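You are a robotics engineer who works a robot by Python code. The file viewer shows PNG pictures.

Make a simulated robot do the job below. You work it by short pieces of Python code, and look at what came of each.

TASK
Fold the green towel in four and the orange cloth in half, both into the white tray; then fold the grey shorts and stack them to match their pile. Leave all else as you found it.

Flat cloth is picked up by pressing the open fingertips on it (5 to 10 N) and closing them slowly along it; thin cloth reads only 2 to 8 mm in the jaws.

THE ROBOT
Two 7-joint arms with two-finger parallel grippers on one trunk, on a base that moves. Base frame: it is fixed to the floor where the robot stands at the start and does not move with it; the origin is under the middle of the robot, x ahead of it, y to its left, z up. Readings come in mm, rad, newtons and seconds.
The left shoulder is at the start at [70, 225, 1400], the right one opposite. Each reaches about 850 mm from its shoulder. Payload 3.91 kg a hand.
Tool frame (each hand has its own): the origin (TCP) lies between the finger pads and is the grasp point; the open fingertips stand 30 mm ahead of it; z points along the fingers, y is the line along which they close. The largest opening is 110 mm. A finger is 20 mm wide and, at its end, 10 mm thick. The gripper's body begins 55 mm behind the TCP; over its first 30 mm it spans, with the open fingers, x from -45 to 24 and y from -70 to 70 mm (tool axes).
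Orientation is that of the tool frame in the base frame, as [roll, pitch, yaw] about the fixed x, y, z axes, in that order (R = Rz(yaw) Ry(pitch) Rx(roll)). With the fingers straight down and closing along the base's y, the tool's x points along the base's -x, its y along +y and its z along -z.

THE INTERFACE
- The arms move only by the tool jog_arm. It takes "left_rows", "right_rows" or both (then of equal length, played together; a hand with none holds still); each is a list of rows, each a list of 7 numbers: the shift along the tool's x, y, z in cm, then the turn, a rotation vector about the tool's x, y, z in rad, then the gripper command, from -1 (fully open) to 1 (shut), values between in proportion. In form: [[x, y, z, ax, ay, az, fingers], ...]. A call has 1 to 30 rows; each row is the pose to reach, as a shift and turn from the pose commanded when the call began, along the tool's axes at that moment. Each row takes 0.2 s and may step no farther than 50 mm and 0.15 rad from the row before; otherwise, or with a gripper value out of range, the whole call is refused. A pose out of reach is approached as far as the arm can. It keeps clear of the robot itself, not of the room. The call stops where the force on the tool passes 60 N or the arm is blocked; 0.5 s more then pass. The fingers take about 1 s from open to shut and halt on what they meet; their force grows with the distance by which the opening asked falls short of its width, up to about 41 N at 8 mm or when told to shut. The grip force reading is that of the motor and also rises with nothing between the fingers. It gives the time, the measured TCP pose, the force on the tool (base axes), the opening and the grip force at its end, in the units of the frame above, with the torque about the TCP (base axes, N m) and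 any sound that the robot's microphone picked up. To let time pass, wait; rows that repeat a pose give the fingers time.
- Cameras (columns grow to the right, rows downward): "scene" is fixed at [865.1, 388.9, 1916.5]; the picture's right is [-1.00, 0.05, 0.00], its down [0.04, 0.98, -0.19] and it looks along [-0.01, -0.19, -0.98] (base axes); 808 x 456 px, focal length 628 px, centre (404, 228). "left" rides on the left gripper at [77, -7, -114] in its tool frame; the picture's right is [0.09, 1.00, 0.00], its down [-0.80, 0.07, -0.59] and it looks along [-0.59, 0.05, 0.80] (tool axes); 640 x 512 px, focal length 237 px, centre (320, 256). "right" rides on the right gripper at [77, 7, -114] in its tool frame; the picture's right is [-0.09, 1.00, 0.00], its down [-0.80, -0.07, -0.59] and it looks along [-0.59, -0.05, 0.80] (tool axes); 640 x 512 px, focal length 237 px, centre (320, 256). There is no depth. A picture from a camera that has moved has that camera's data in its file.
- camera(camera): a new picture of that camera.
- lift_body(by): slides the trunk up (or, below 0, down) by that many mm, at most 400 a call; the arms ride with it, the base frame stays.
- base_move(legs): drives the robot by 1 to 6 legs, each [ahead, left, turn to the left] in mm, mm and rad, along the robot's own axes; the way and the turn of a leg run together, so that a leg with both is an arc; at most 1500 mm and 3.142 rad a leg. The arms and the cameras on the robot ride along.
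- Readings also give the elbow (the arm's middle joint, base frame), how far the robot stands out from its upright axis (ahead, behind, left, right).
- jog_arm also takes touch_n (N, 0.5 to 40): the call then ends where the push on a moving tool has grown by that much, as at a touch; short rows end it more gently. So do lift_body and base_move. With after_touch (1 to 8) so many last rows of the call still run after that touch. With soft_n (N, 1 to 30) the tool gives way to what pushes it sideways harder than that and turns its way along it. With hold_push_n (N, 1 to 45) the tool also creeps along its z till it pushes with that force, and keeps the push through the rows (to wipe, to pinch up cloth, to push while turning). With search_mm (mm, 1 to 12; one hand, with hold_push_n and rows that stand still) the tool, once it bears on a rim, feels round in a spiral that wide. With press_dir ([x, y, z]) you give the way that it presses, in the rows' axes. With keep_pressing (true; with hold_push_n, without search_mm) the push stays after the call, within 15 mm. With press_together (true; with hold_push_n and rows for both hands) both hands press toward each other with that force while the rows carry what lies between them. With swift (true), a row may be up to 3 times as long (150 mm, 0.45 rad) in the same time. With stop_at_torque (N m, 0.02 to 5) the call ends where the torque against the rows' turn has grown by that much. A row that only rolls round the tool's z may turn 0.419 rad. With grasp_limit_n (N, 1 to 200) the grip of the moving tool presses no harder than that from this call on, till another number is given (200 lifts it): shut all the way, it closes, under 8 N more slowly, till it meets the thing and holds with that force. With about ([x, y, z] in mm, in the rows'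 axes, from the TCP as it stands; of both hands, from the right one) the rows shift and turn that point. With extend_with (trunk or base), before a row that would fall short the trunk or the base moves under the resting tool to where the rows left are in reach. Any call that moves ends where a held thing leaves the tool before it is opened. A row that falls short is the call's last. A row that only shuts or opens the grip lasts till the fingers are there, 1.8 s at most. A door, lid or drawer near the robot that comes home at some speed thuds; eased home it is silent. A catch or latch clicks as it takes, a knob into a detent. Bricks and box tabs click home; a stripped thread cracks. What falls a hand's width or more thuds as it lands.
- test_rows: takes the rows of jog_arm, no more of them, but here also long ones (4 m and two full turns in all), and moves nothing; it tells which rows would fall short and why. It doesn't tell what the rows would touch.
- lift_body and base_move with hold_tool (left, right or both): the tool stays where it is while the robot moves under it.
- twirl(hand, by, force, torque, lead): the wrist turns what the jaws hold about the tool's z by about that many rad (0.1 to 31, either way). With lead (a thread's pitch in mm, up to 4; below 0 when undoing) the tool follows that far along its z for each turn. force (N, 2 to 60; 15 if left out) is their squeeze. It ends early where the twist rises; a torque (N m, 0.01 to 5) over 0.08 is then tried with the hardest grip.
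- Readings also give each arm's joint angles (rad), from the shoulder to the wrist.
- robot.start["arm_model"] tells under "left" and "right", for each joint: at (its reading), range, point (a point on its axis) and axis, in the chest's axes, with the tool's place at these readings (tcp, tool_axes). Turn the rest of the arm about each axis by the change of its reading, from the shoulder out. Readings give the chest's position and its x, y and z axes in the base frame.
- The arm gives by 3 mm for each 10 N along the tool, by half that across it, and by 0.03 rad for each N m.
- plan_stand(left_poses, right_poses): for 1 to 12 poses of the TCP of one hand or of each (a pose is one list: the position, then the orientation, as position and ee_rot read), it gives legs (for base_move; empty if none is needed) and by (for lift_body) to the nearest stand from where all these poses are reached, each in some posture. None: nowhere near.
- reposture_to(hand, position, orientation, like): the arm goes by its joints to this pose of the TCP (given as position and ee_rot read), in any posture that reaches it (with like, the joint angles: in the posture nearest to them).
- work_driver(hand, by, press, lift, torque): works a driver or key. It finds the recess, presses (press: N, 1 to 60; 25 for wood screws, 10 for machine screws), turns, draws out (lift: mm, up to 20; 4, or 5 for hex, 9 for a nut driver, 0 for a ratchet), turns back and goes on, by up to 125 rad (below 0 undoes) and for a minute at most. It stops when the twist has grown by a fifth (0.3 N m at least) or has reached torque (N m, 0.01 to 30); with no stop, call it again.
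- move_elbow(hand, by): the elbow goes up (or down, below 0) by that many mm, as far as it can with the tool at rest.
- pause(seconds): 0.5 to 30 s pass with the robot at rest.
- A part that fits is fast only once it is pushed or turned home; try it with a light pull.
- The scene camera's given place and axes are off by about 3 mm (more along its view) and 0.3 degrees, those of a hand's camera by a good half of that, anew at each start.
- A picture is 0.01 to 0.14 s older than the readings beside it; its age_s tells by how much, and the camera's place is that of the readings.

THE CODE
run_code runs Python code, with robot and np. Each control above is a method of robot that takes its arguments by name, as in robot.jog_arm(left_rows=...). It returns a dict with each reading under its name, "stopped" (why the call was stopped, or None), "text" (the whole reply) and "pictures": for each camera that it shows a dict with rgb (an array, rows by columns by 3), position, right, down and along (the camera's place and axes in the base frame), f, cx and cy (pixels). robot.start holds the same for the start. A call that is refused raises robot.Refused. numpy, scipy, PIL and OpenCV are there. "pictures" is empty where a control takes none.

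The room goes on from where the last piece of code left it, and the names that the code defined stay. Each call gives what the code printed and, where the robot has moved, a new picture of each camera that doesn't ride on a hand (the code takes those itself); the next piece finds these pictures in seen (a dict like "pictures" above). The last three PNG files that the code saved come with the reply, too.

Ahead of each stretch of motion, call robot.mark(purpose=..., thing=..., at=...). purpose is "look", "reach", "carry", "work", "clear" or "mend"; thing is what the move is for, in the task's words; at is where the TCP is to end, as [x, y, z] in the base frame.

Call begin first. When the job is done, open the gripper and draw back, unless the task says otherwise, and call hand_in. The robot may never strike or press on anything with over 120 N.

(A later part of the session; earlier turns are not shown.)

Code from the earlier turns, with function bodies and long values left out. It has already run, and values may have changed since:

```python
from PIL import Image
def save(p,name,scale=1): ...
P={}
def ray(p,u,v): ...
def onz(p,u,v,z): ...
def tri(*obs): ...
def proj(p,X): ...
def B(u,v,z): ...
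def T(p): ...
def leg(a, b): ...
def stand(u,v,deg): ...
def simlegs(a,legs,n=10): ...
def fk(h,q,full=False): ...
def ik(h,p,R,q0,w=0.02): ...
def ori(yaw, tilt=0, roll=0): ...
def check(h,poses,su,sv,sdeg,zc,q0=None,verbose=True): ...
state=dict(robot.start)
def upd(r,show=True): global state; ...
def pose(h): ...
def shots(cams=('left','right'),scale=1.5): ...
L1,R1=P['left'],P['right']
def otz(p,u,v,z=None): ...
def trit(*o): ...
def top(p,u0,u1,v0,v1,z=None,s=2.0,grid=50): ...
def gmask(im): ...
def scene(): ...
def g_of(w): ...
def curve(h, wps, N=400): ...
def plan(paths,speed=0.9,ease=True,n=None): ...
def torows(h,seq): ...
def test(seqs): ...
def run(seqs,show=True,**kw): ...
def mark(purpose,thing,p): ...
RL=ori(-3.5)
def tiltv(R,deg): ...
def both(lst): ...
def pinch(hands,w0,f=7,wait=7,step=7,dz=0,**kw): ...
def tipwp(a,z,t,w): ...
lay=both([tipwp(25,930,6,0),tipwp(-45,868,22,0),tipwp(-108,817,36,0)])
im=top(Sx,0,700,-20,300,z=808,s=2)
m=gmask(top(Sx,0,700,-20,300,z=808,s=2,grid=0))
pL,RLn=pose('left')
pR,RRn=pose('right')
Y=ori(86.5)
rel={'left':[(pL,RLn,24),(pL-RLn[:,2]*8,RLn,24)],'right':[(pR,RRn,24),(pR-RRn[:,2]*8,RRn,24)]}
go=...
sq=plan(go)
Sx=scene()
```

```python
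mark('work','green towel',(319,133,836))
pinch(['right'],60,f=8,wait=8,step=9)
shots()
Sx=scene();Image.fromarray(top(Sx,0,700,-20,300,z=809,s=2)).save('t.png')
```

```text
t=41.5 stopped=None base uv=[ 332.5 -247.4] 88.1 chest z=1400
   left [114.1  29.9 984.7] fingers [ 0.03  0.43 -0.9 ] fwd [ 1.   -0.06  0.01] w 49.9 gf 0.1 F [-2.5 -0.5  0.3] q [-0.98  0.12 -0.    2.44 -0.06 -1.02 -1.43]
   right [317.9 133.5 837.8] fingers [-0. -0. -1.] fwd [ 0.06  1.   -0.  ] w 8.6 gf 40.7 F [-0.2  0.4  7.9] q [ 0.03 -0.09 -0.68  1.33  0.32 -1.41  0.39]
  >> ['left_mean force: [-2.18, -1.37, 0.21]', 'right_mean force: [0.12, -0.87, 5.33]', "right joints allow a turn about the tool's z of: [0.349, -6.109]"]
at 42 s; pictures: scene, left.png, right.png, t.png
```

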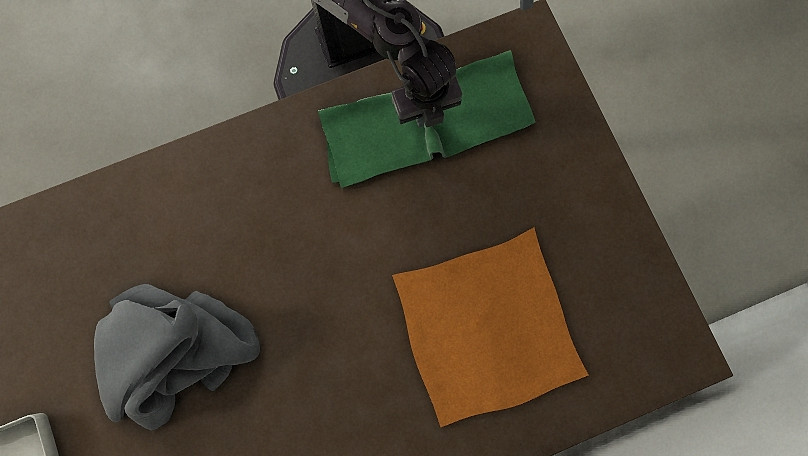

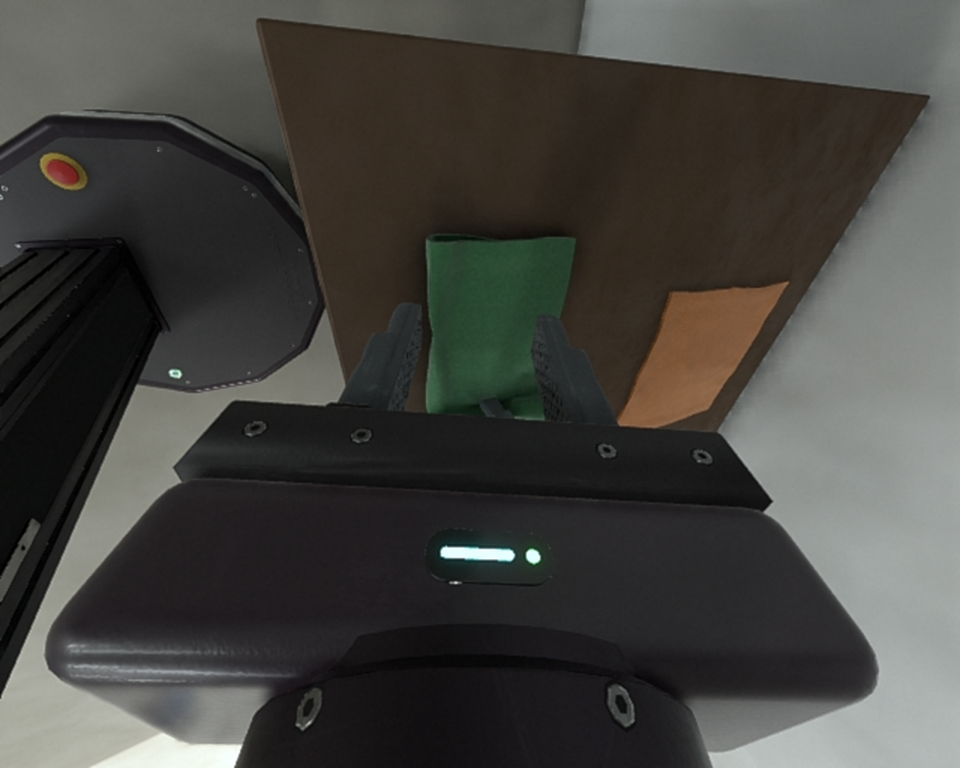

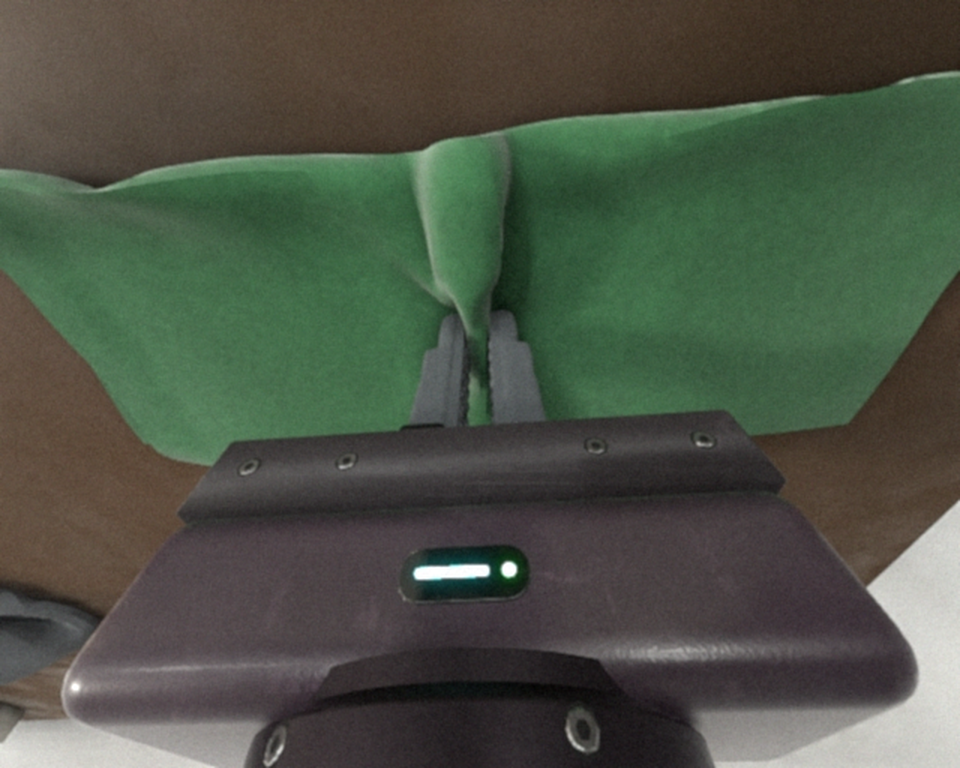

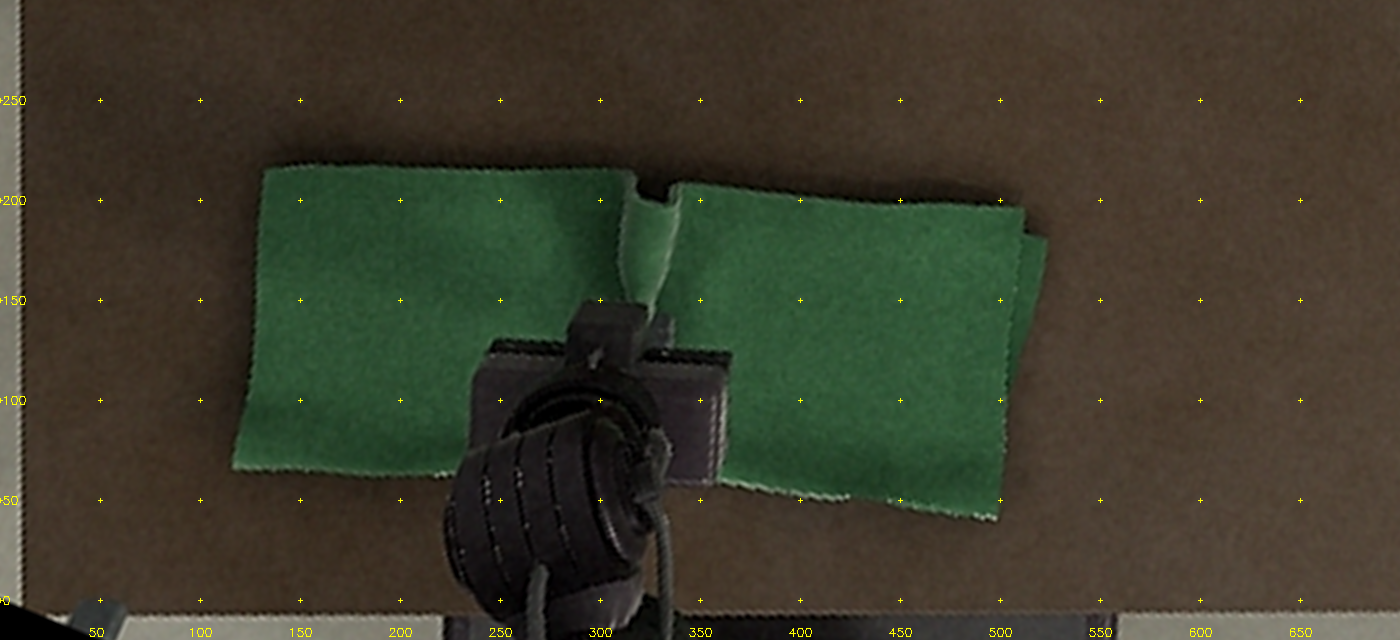

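```python
for wp in [[((322,133,940),Y,0),((350,125,1040),ori(72,0,5),0),((420,100,1100),ori(42,0,22),0)],
           [((322,133,940),Y,0),((350,125,1040),ori(72,0,5),0),((420,100,1100),ori(20,0,22),0)],
           [((322,133,940),Y,0),((350,125,1035),ori(72,0,5),0),((420,100,1100),ori(-3.5,0,20),0)]]:
    test(plan({'right':wp},speed=0.7))
```

```text
14 rows: every row is in reach
17 rows: every row is in reach
21 rows: every row is in reach
at 42 s; pictures: scene
```

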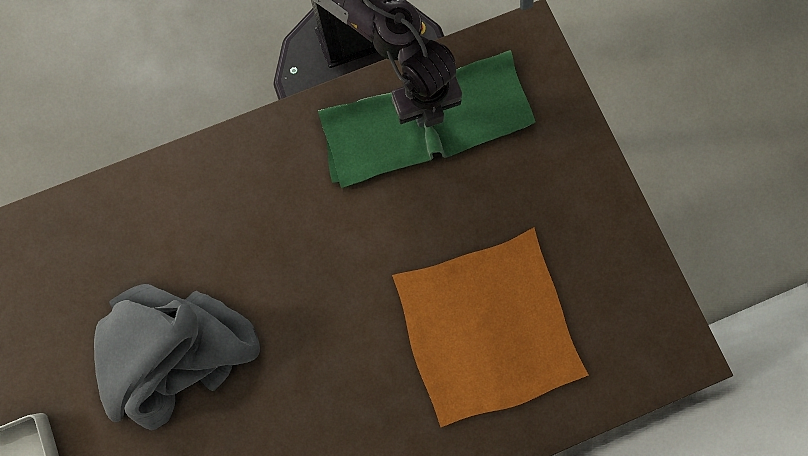

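```python
wp=[((320,133,940),Y,0),((335,128,1040),ori(76,0,3),0),((420,100,1103),ori(42,0,22),0)]
mark('work','green towel',wp[-1][0])
run(plan({'right':wp},speed=0.55)); shots()
```

```text
t=45.6 stopped=None base uv=[ 332.5 -247.4] 88.1 chest z=1400
   left [114.8  30.2 984.8] fingers [ 0.03  0.43 -0.9 ] fwd [ 1.   -0.06  0.01] w 49.9 gf 0.1 F [-2.6 -0.8  0.2] q [-0.98  0.12 -0.    2.44 -0.06 -1.02 -1.43]
   right [ 421.4   98.2 1100.3] fingers [-0.25  0.28 -0.93] fwd [0.75 0.67 0.  ] w 8.2 gf 41.0 F [-0.7 -1.8 -0.6] q [-0.16  0.27 -0.62  2.42  0.71 -1.79  0.82]
  >> ["right joints allow a turn about the tool's z of: [2.269, -0.524]"]
at 46 s; pictures: scene, left.png, right.png
```

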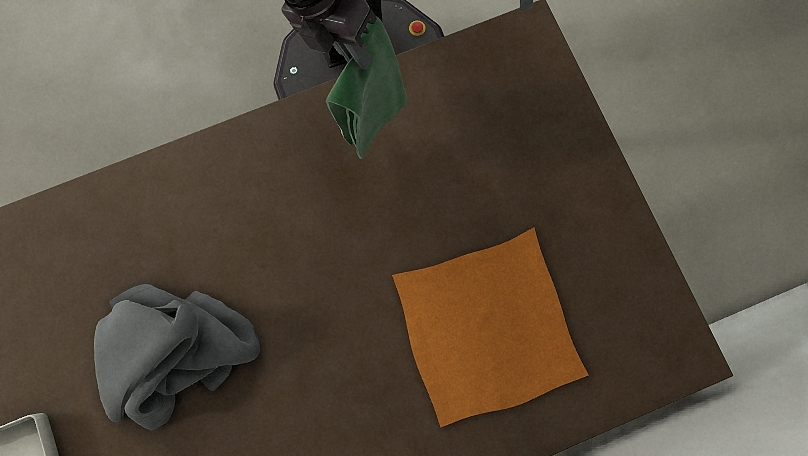

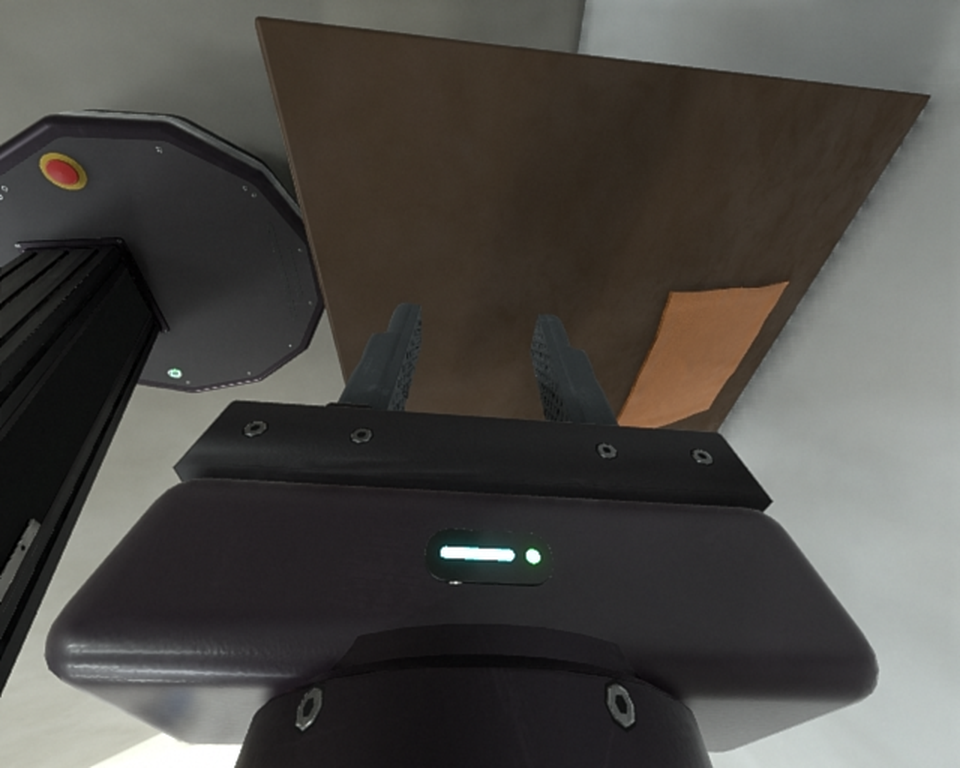

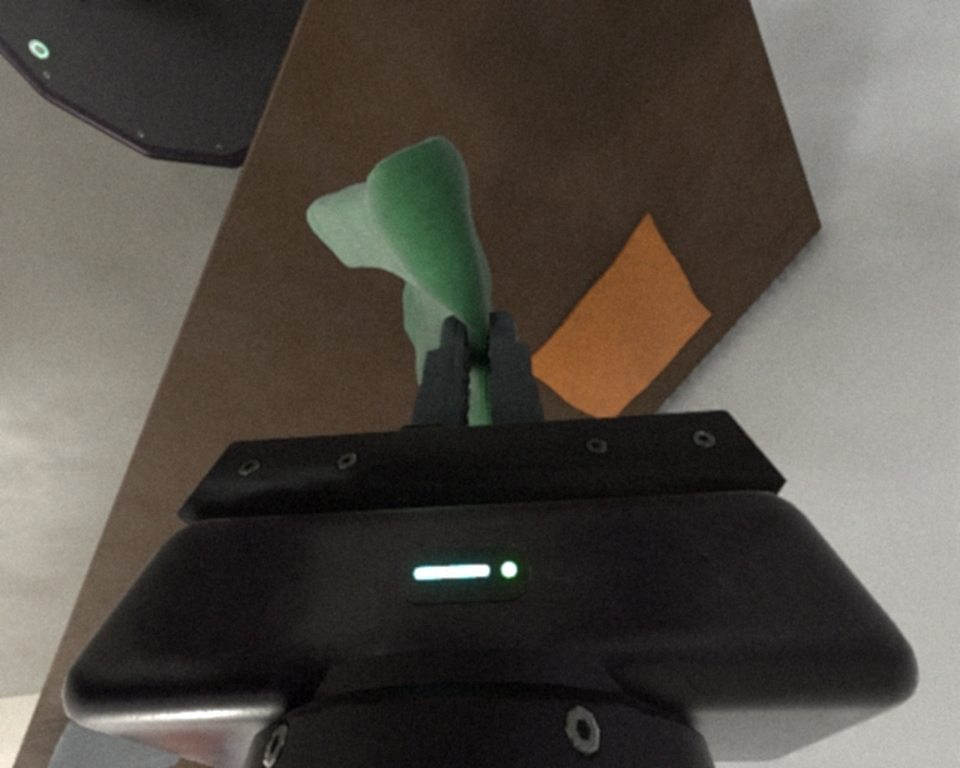

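```python
p=P['right']
for px in[(70,726),(50,766),(175,758),(130,742)]:
    print(px,otz(p,px[0]/1.5,px[1]/1.5,802),otz(p,px[0]/1.5,px[1]/1.5,850))
Image.fromarray(top(p,0,2000,-700,800,z=802,s=0.6,grid=200)).save('t.png')
Image.fromarray(top(scene(),-600,2200,-900,500,z=0,s=0.4,grid=200)).save('c.png')
```

```text
(70, 726) [1384.4   37.8  802. ] [1266.7   35.6  850. ]
(50, 766) [1519.9   35.   802. ] [1386.2   33.1  850. ]
(175, 758) [1612.   236.3  802. ] [1467.4  210.6  850. ]
(130, 742) [1489.8  136.2  802. ] [1359.6  122.4  850. ]
at 47 s; pictures: t.png, c.png
```

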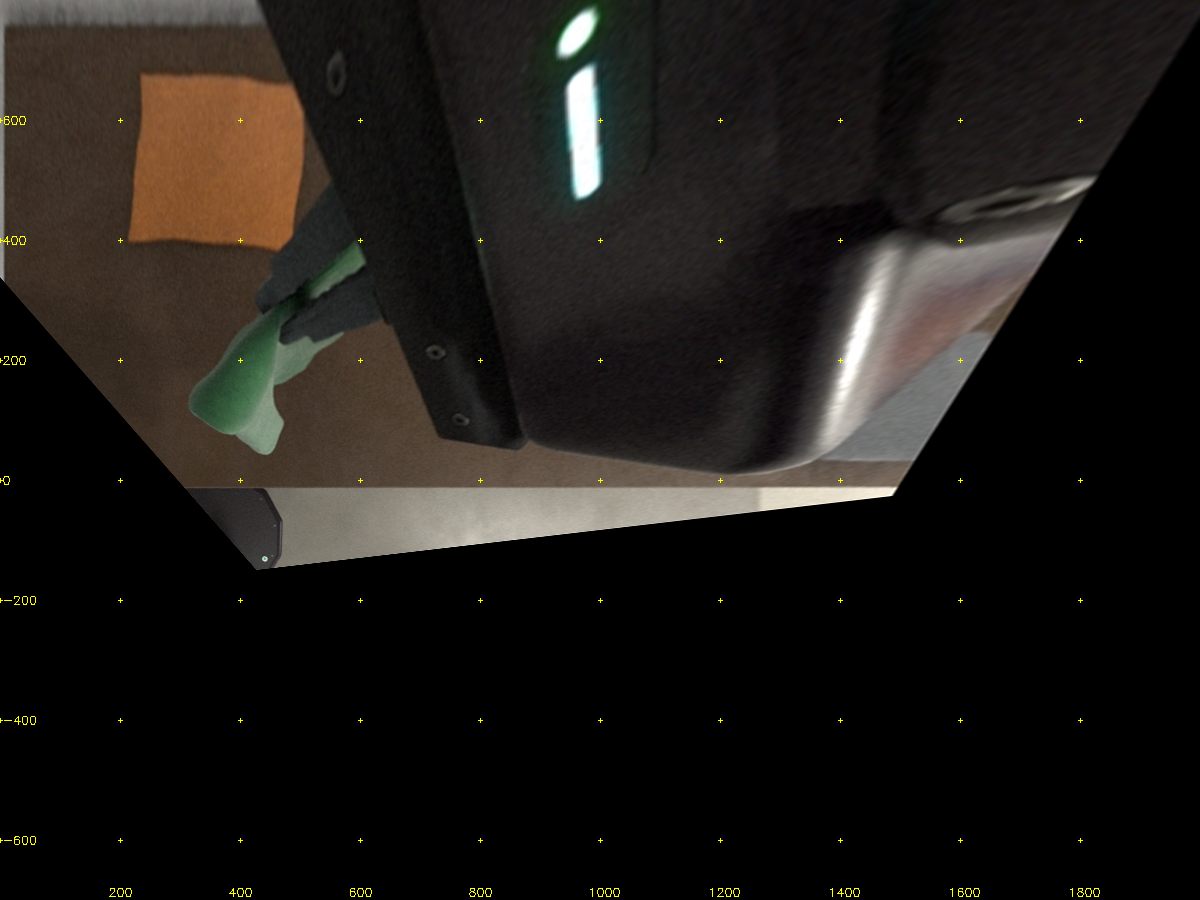

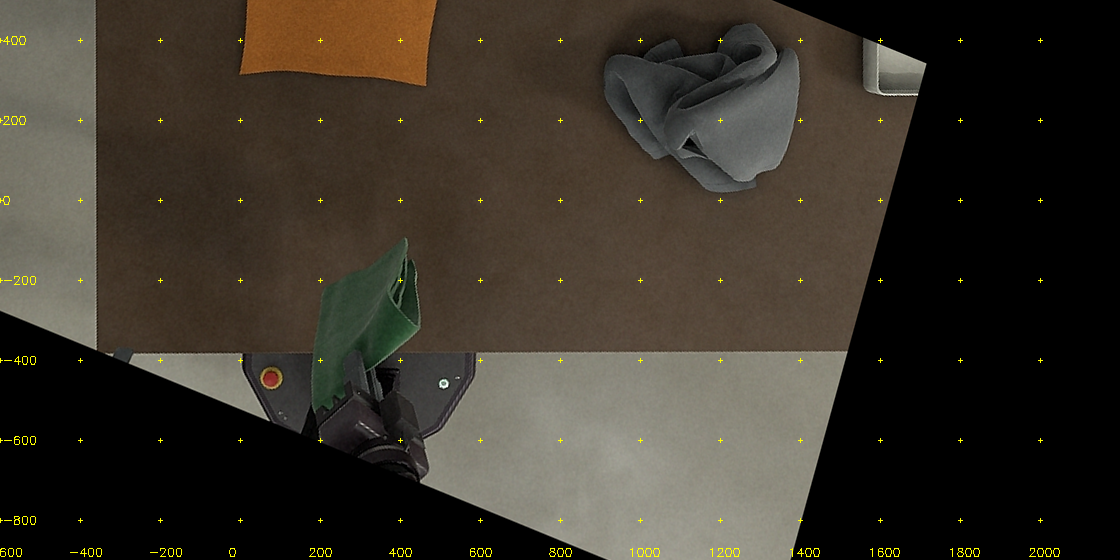

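```python
a=state['robot x, y, heading']; m=stand(760,-215,89); e=stand(1050,-125,90)
mark('carry','green towel',(1150,220,1100))
r=upd(robot.base_move(legs=[leg(a,m),leg(m,e)])); print(r['text'].split('\n')[-2:])
shots()
Image.fromarray(top(P['right'],600,2000,-100,800,z=802,s=0.9,grid=100)).save('t.png')
```

```text
t=52.2 stopped=None base uv=[1044.7 -121.4] 90.2 chest z=1400
   left [822.3 148.5 985. ] fingers [ 0.01  0.43 -0.9 ] fwd [ 1.   -0.02  0.  ] w 49.9 gf 0.0 F [-0.5 -1.  -0.2] q [-0.97  0.12 -0.01  2.44 -0.06 -1.02 -1.43]
   right [1126.5  227.7 1099.8] fingers [-0.26  0.27 -0.93] fwd [0.72 0.7  0.  ] w 8.2 gf 41.2 F [-0.7 -2.7  0.1] q [-0.17  0.26 -0.61  2.42  0.71 -1.79  0.81]
['chest position: [1584.4, -22.0, 1400.3]', 'chest axes: [[-0.3437, 0.9391, -0.0014], [-0.9391, -0.3437, 0.0004], [-0.0001, 0.0015, 1.0]]']
at 53 s; pictures: scene, left.png, right.png, t.png
```

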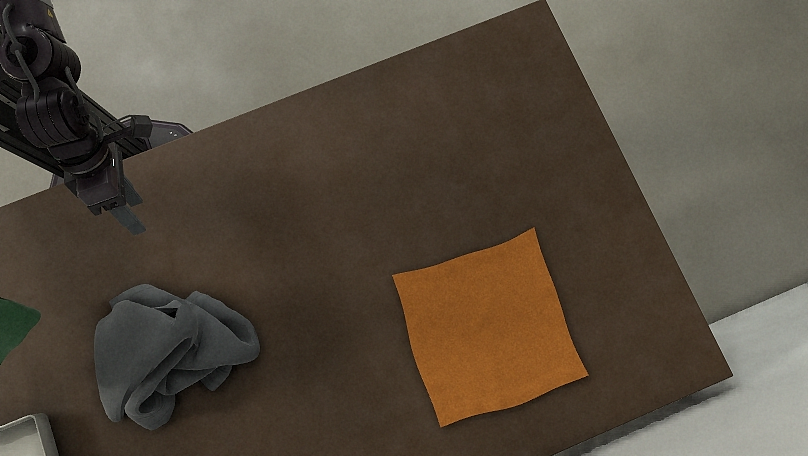

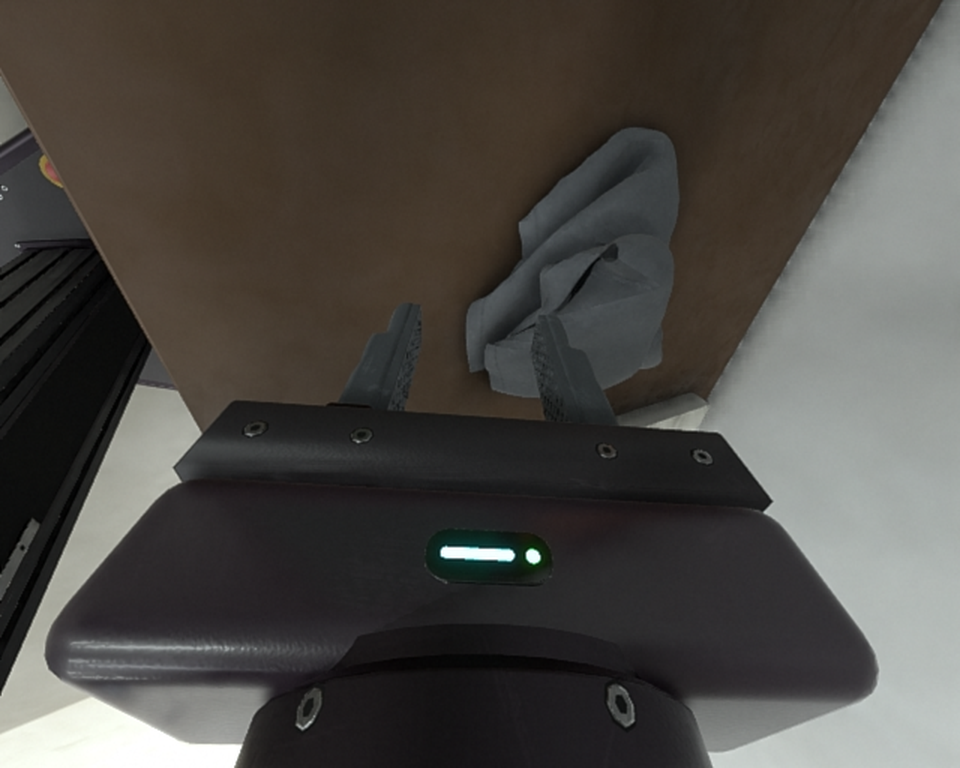

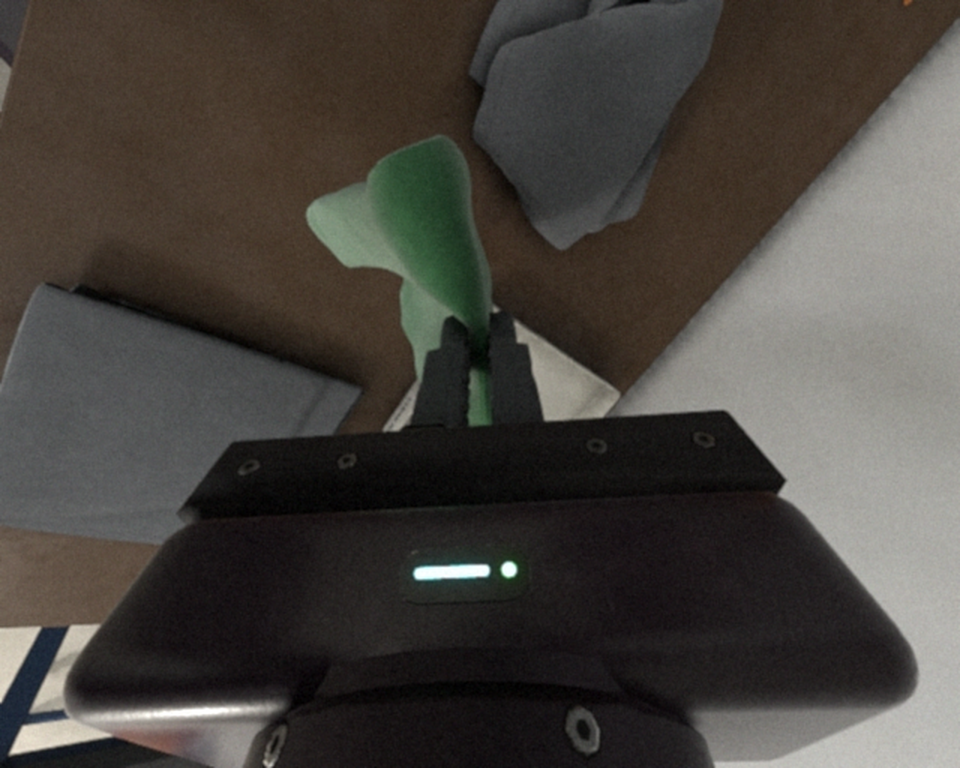

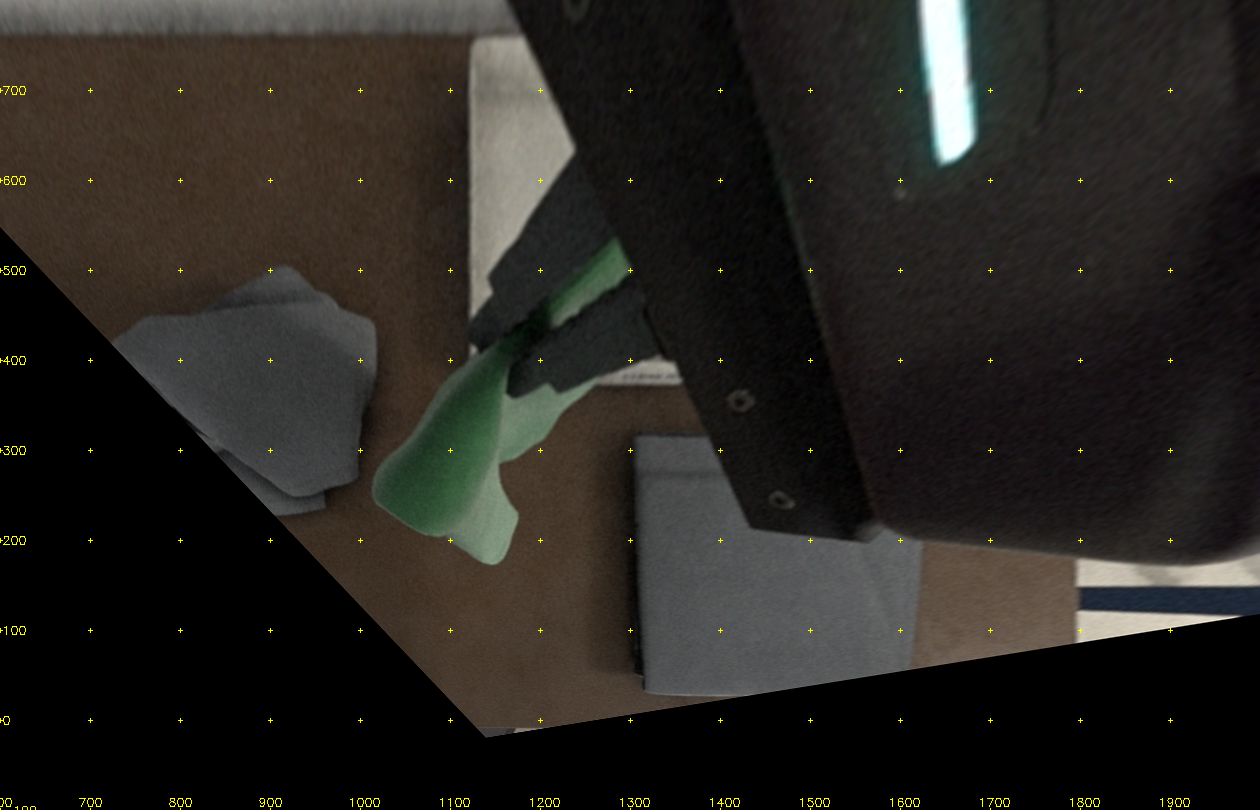

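```python
L2,R2=P['left'],P['right'];S2=scene()
print('far-left rim',trit((R2,621/1.5,393/1.5),(L2,708/1.5,400/1.5)))
print('far-left rim',trit((R2,621/1.5,393/1.5),(R1,360/6,230+992/6)))
for z in(850,860,870): print(z,otz(R2,621/1.5,393/1.5,z),otz(R2,497/1.5,305/1.5,z),otz(S2,34,414,z))
Image.fromarray(R2['rgb']).crop((0,160,300,400)).resize((1500,1200),Image.LANCZOS).save('c.png')
Image.fromarray(L2['rgb']).crop((280,60,500,300)).resize((1100,1200),Image.LANCZOS).save('d.png')
```

```text
far-left rim (array([1121.7,  701.7,  831.3]), [3.3, 3.3])
far-left rim (array([1120.1,  691.2,  842. ]), [0.0, 0.0])
850 [1119.6  679.4  850. ] [1117.   377.6  850. ] [1115.3  372.   850. ]
860 [1119.   664.5  860. ] [1116.5  371.2  860. ] [1109.7  373.3  860. ]
870 [1118.3  649.7  870. ] [1115.9  364.8  870. ] [1104.1  374.5  870. ]
at 55 s; pictures: c.png, d.png
```

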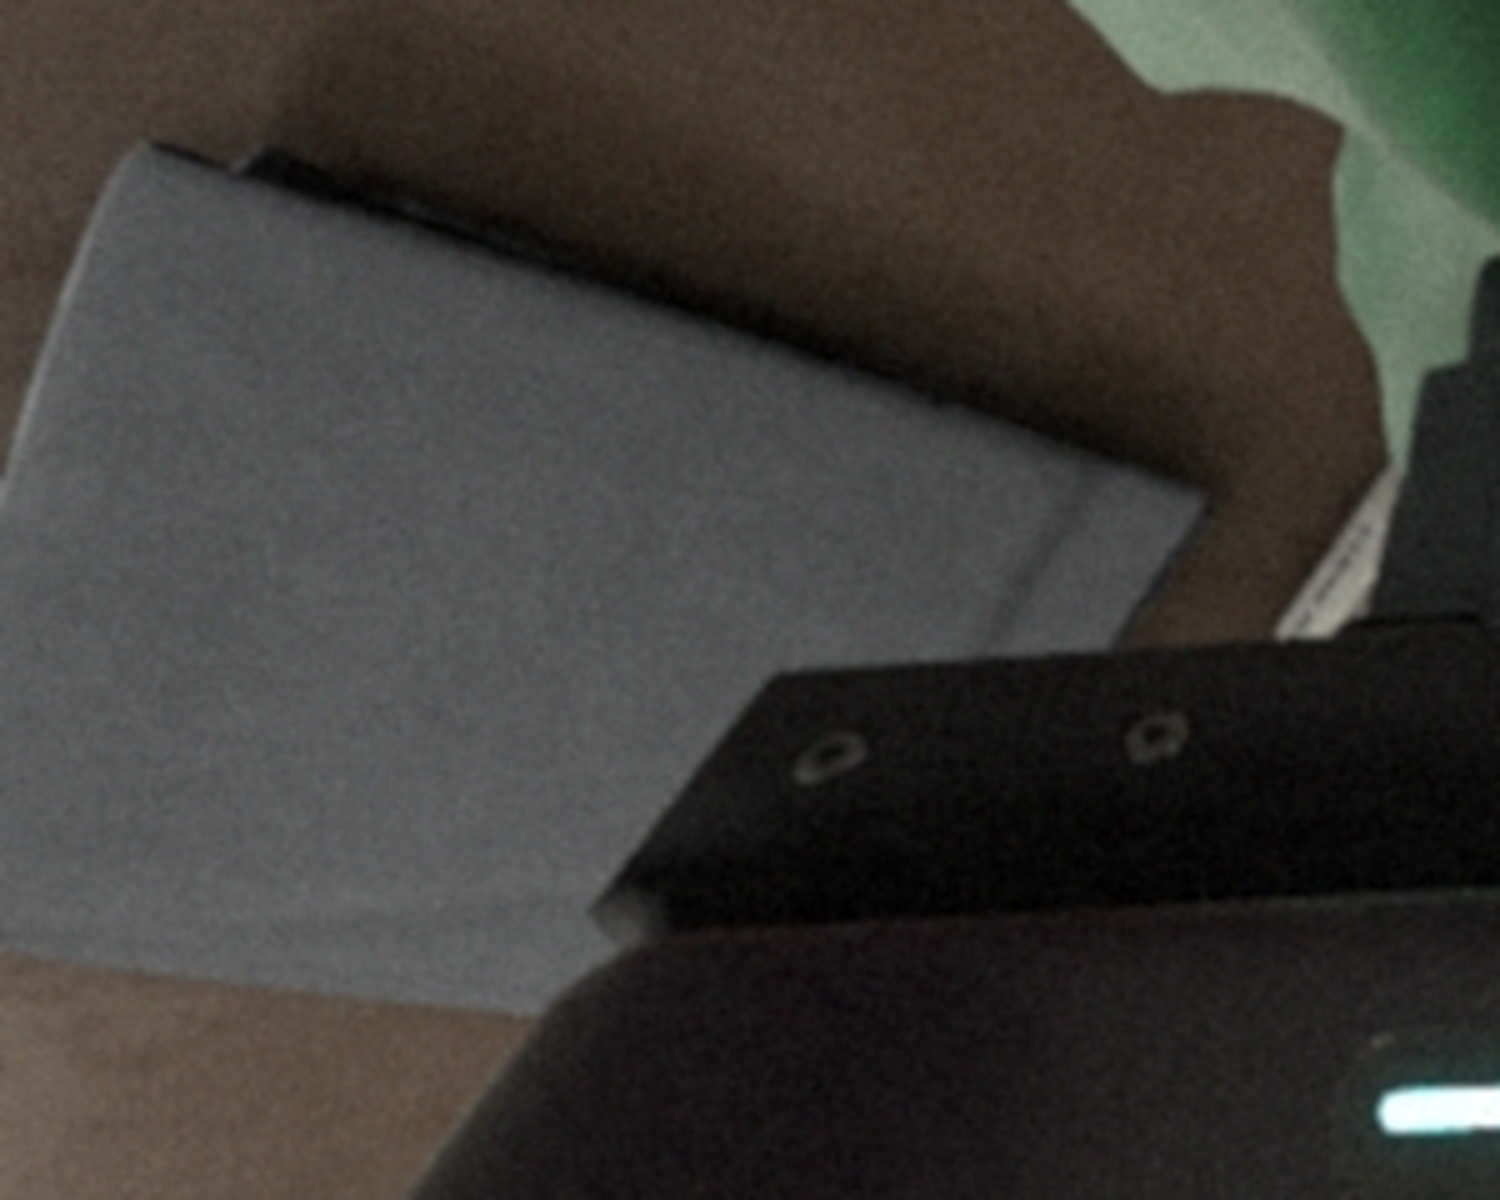

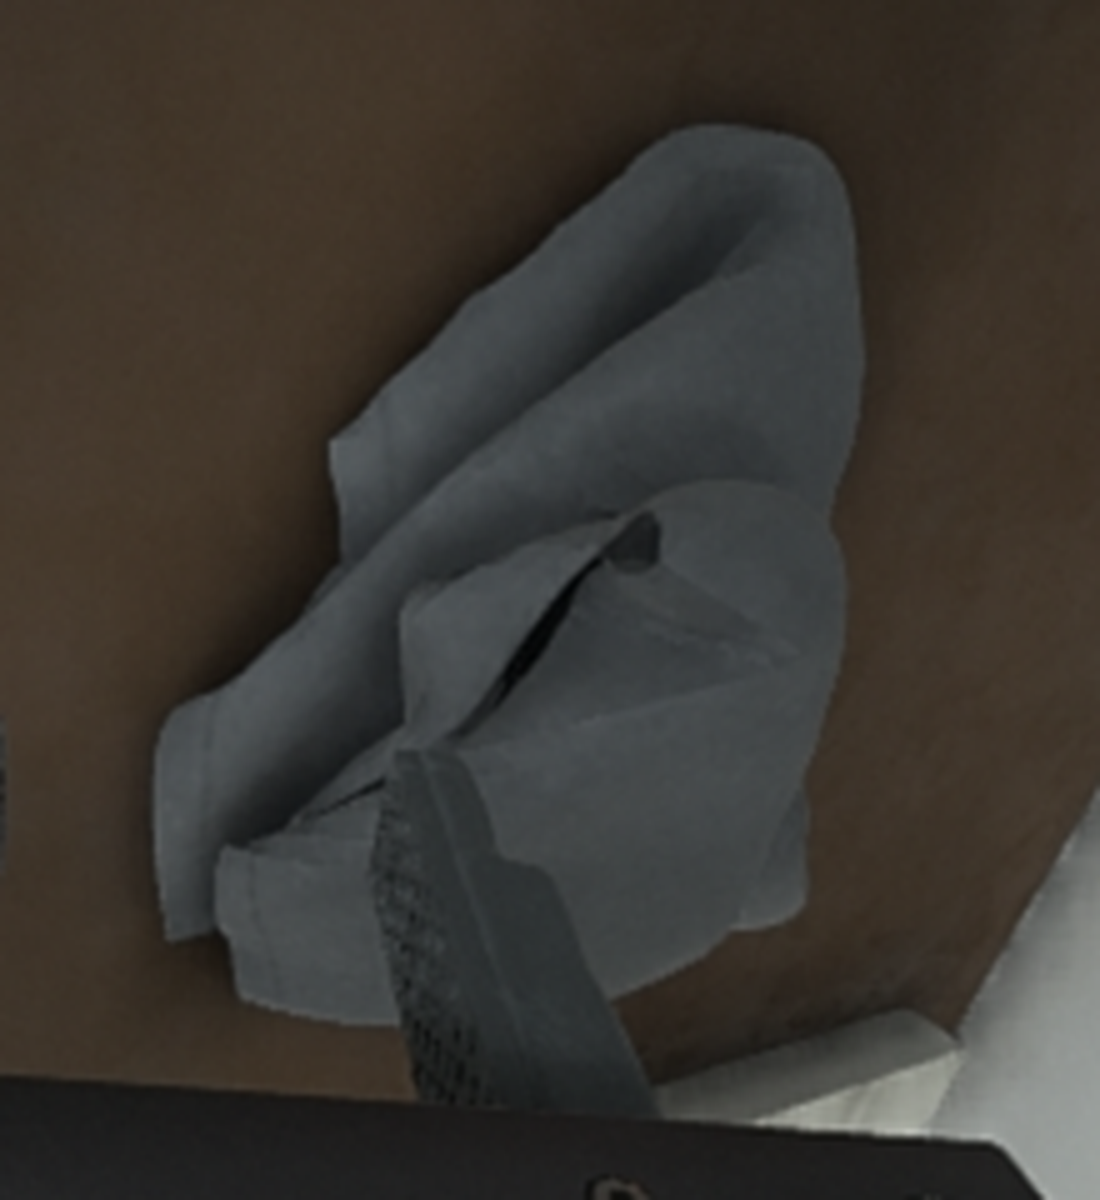

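```python
wp=[((1350,530,1100),ori(42,0,10),0)]
sq=plan({'right':wp},speed=0.7); test(sq)
mark('carry','green towel',wp[-1][0])
run(sq); shots(('right',))
R3=P['right']
Image.fromarray(top(R3,1000,1800,-50,800,z=846,s=1.4,grid=50)).save('t.png')
```

```text
13 rows: every row is in reach
t=58.2 stopped=None base uv=[1044.7 -121.4] 90.2 chest z=1400
   left [822.  148.  985.1] fingers [ 0.01  0.43 -0.9 ] fwd [ 1.   -0.02  0.  ] w 49.9 gf 0.0 F [-1.1 -1.2  0.2] q [-0.98  0.12 -0.01  2.44 -0.06 -1.01 -1.43]
   right [1350.6  529.6 1100.7] fingers [-0.12  0.14 -0.98] fwd [0.74 0.67 0.  ] w 8.2 gf 41.0 F [ 0.5 -1.8  0. ] q [ 0.73  0.06  0.18  1.18  0.27 -1.8   0.41]
  >> ["right joints allow a turn about the tool's z of: [3.491, 0.0]"]
at 58 s; pictures: scene, right.png, t.png
```

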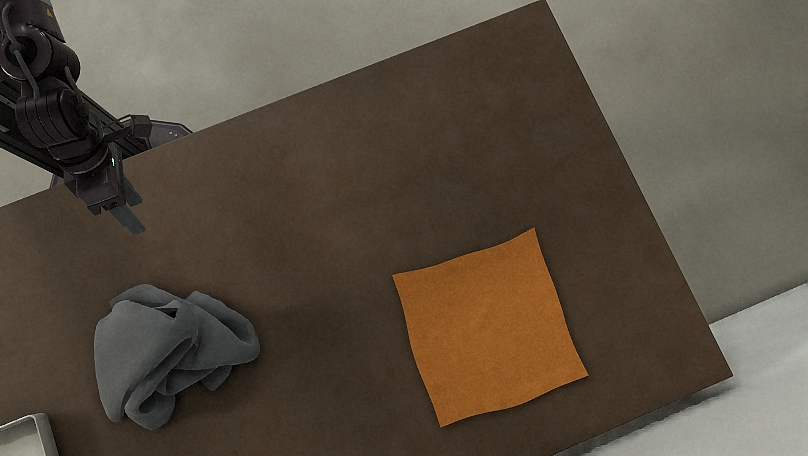

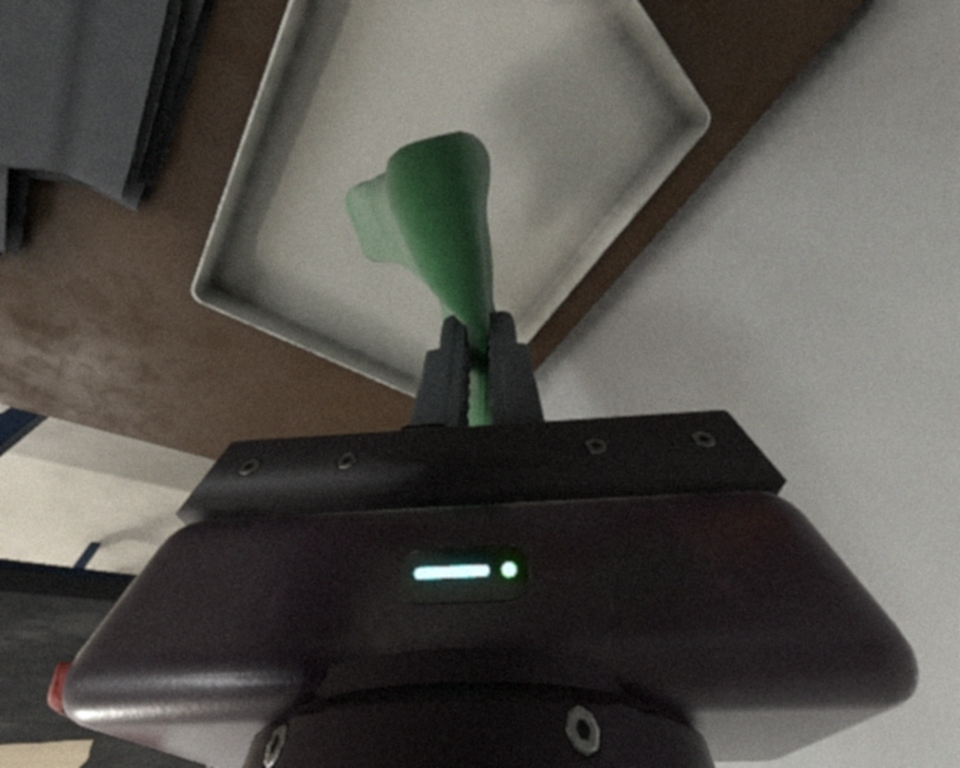

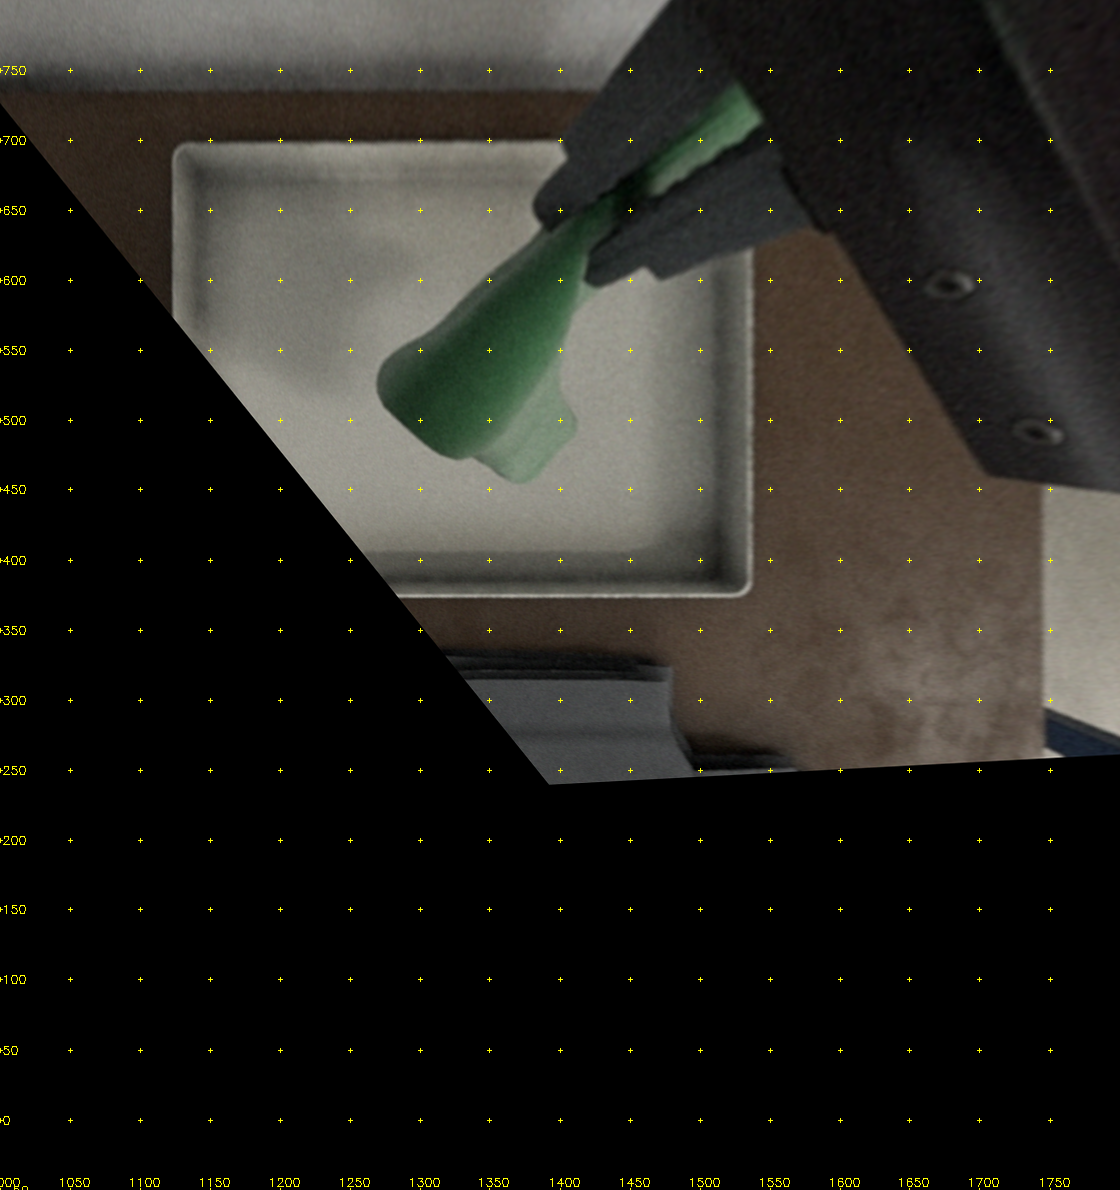

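```python
def tip(p,R,w): return (np.array(p,float)-30*R[:,2],R,w)
wp=[tip((1446,655,1066),ori(0,0,35),0)]
lay=[tip((1446,632,1010),ori(0,0,33),0),tip((1446,540,915),ori(0,0,31),0),tip((1446,446,827),ori(0,0,30),0)]
r=test(plan({'right':wp+lay},speed=0.5))
if 'every row' in r['text']:
    mark('carry','green towel',lay[-1][0])
    run(plan({'right':wp+lay},speed=0.5)); shots(('right',))
    R4=P['right']; Image.fromarray(top(R4,1100,1700,250,750,z=815,s=2,grid=50)).save('t.png')
```

```text
26 rows: every row is in reach
t=66.0 stopped=None base uv=[1044.7 -121.4] 90.2 chest z=1400
   left [821.9 148.1 985. ] fingers [ 0.01  0.43 -0.9 ] fwd [ 1.   -0.02  0.  ] w 49.9 gf 0.1 F [-1.8 -1.7 -0.3] q [-0.98  0.12 -0.    2.44 -0.06 -1.02 -1.43]
   right [1446.6  429.5  853.3] fingers [-0.    0.49 -0.87] fwd [1. 0. 0.] w 8.2 gf 40.8 F [-0.1 -0.7  2.1] q [ 0.32 -0.15  0.81  1.2  -0.07 -0.95  0.81]
  >> ["right joints allow a turn about the tool's z of: [0.175, -6.283]"]
at 66 s; pictures: scene, right.png, t.png
```

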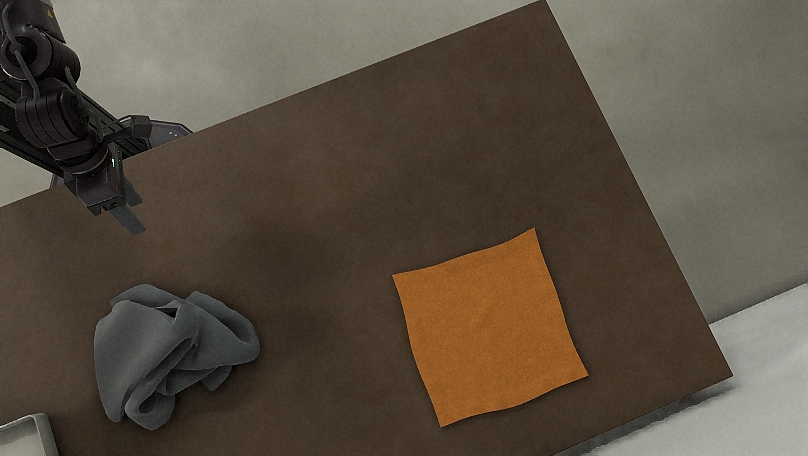

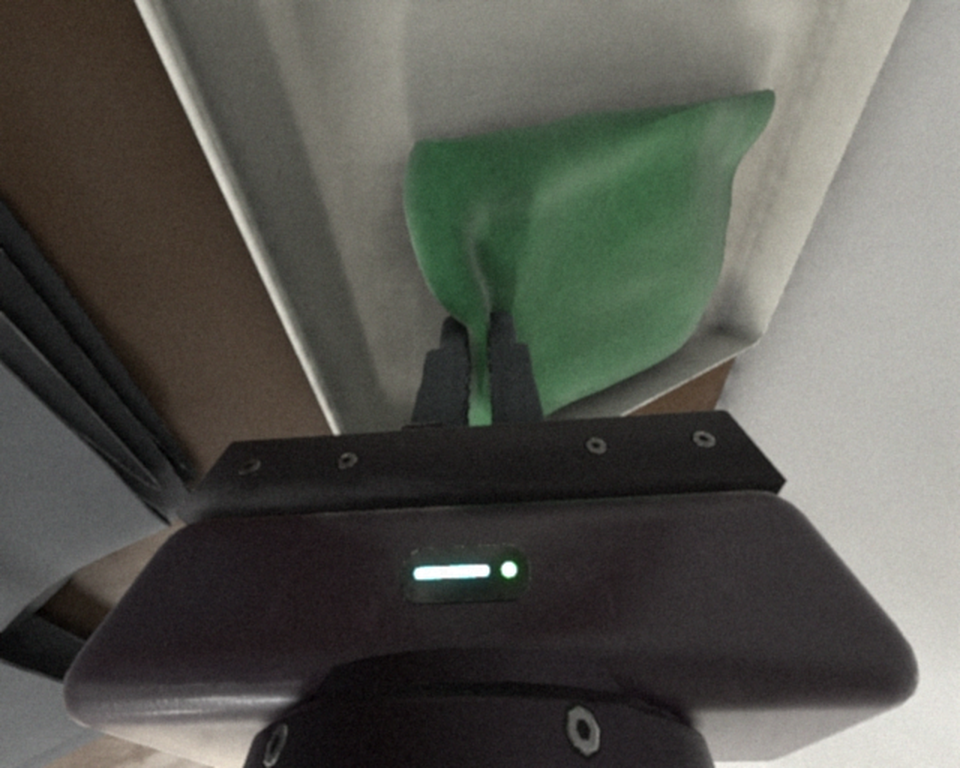

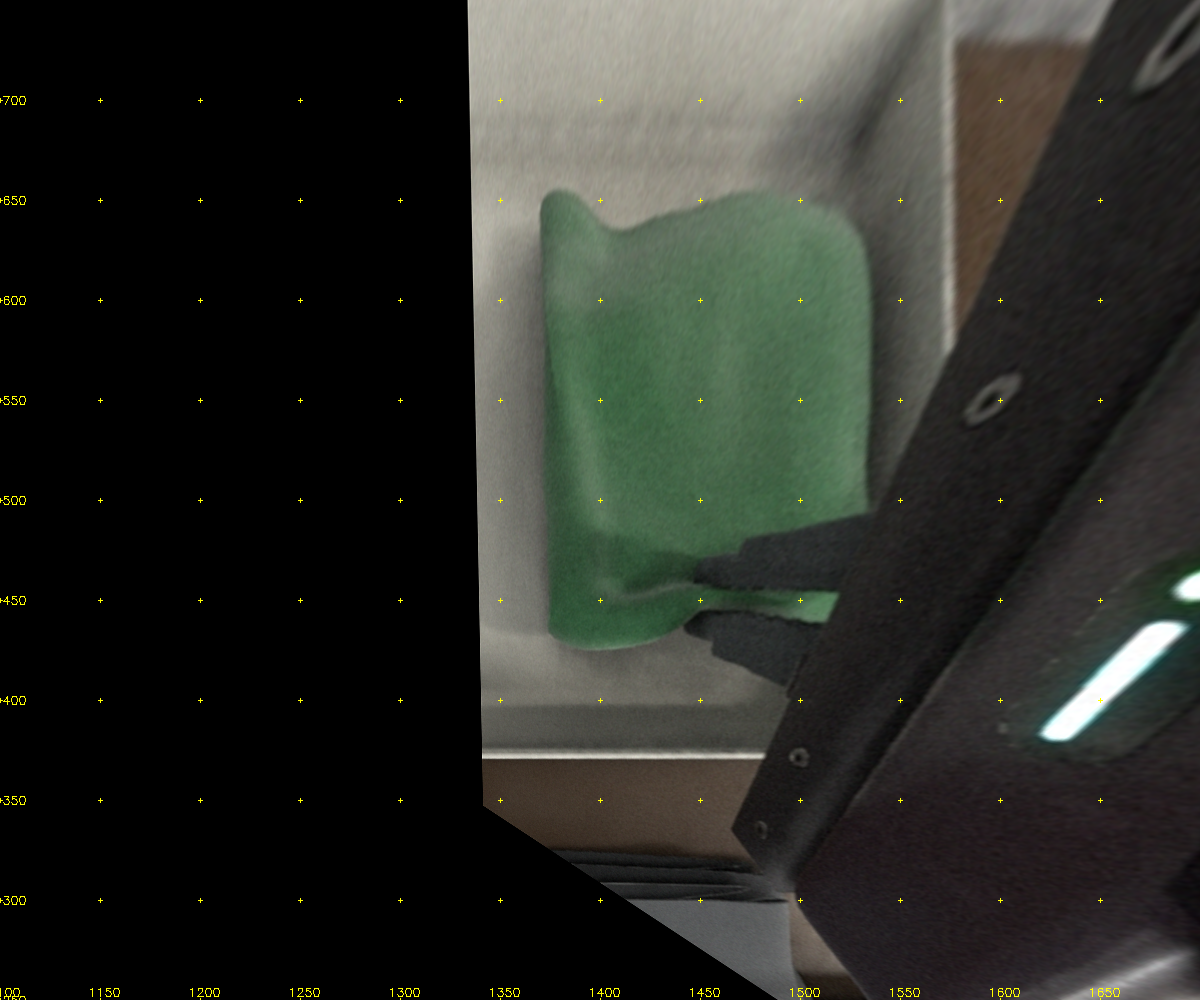

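```python
pR,RRn=pose('right')
wp=[(pR-RRn[:,2]*55,RRn,30),((1425,330,980),ori(0,0,22),40),((1410,225,1050),ori(0,0,14),50)]
mark('clear','green towel',wp[-1][0])
run({'right':[(pR,RRn,30),(pR-RRn[:,2]*6,RRn,30)]},show=False)
sq=plan({'right':wp},speed=0.8); test(sq); run(sq); shots(('right',),2)
R5=P['right']; Image.fromarray(top(R5,1200,1750,-30,750,z=824,s=1.6,grid=50)).save('t.png')
```

```text
>> ["right joints allow a turn about the tool's z of: [0.175, -6.283]"]
9 rows: right hand would fall short: row 6, 7, 8, 9 (row 6: joint 5, 7 at its end (1 is at the shoulder); short by 4.0 mm and 0.0 rad; another posture of the arm reaches the last pose; with extend_with the robot looks for a place from which the rows are in reach)
t=73.5 stopped=None base uv=[1044.7 -121.4] 90.2 chest z=1401
   left [822.7 147.9 985.2] fingers [ 0.01  0.43 -0.9 ] fwd [ 1.   -0.02  0.  ] w 49.9 gf 0.1 F [-2.4 -0.3  2.1] q [-0.98  0.12 -0.01  2.44 -0.06 -1.02 -1.43]
   right [1419.1  300.7 1000.8] fingers [-0.    0.34 -0.94] fwd [ 1.  0. -0.] w 43.3 gf 0.0 F [-0.5 -1.1  0.8] q [-0.15  0.63  0.3   1.88 -1.46 -0.88  3.  ]
  >> ['right hand out of reach, approached as far as the arm can: row 6 (row 6: joint 5, 7 at its end (1 is at the shoulder); short by 4.0 mm and 0.0 rad)', "right joints allow a turn about the tool's z of: [0.0, -6.283]"]
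at 73 s; pictures: scene, right.png, t.png
```

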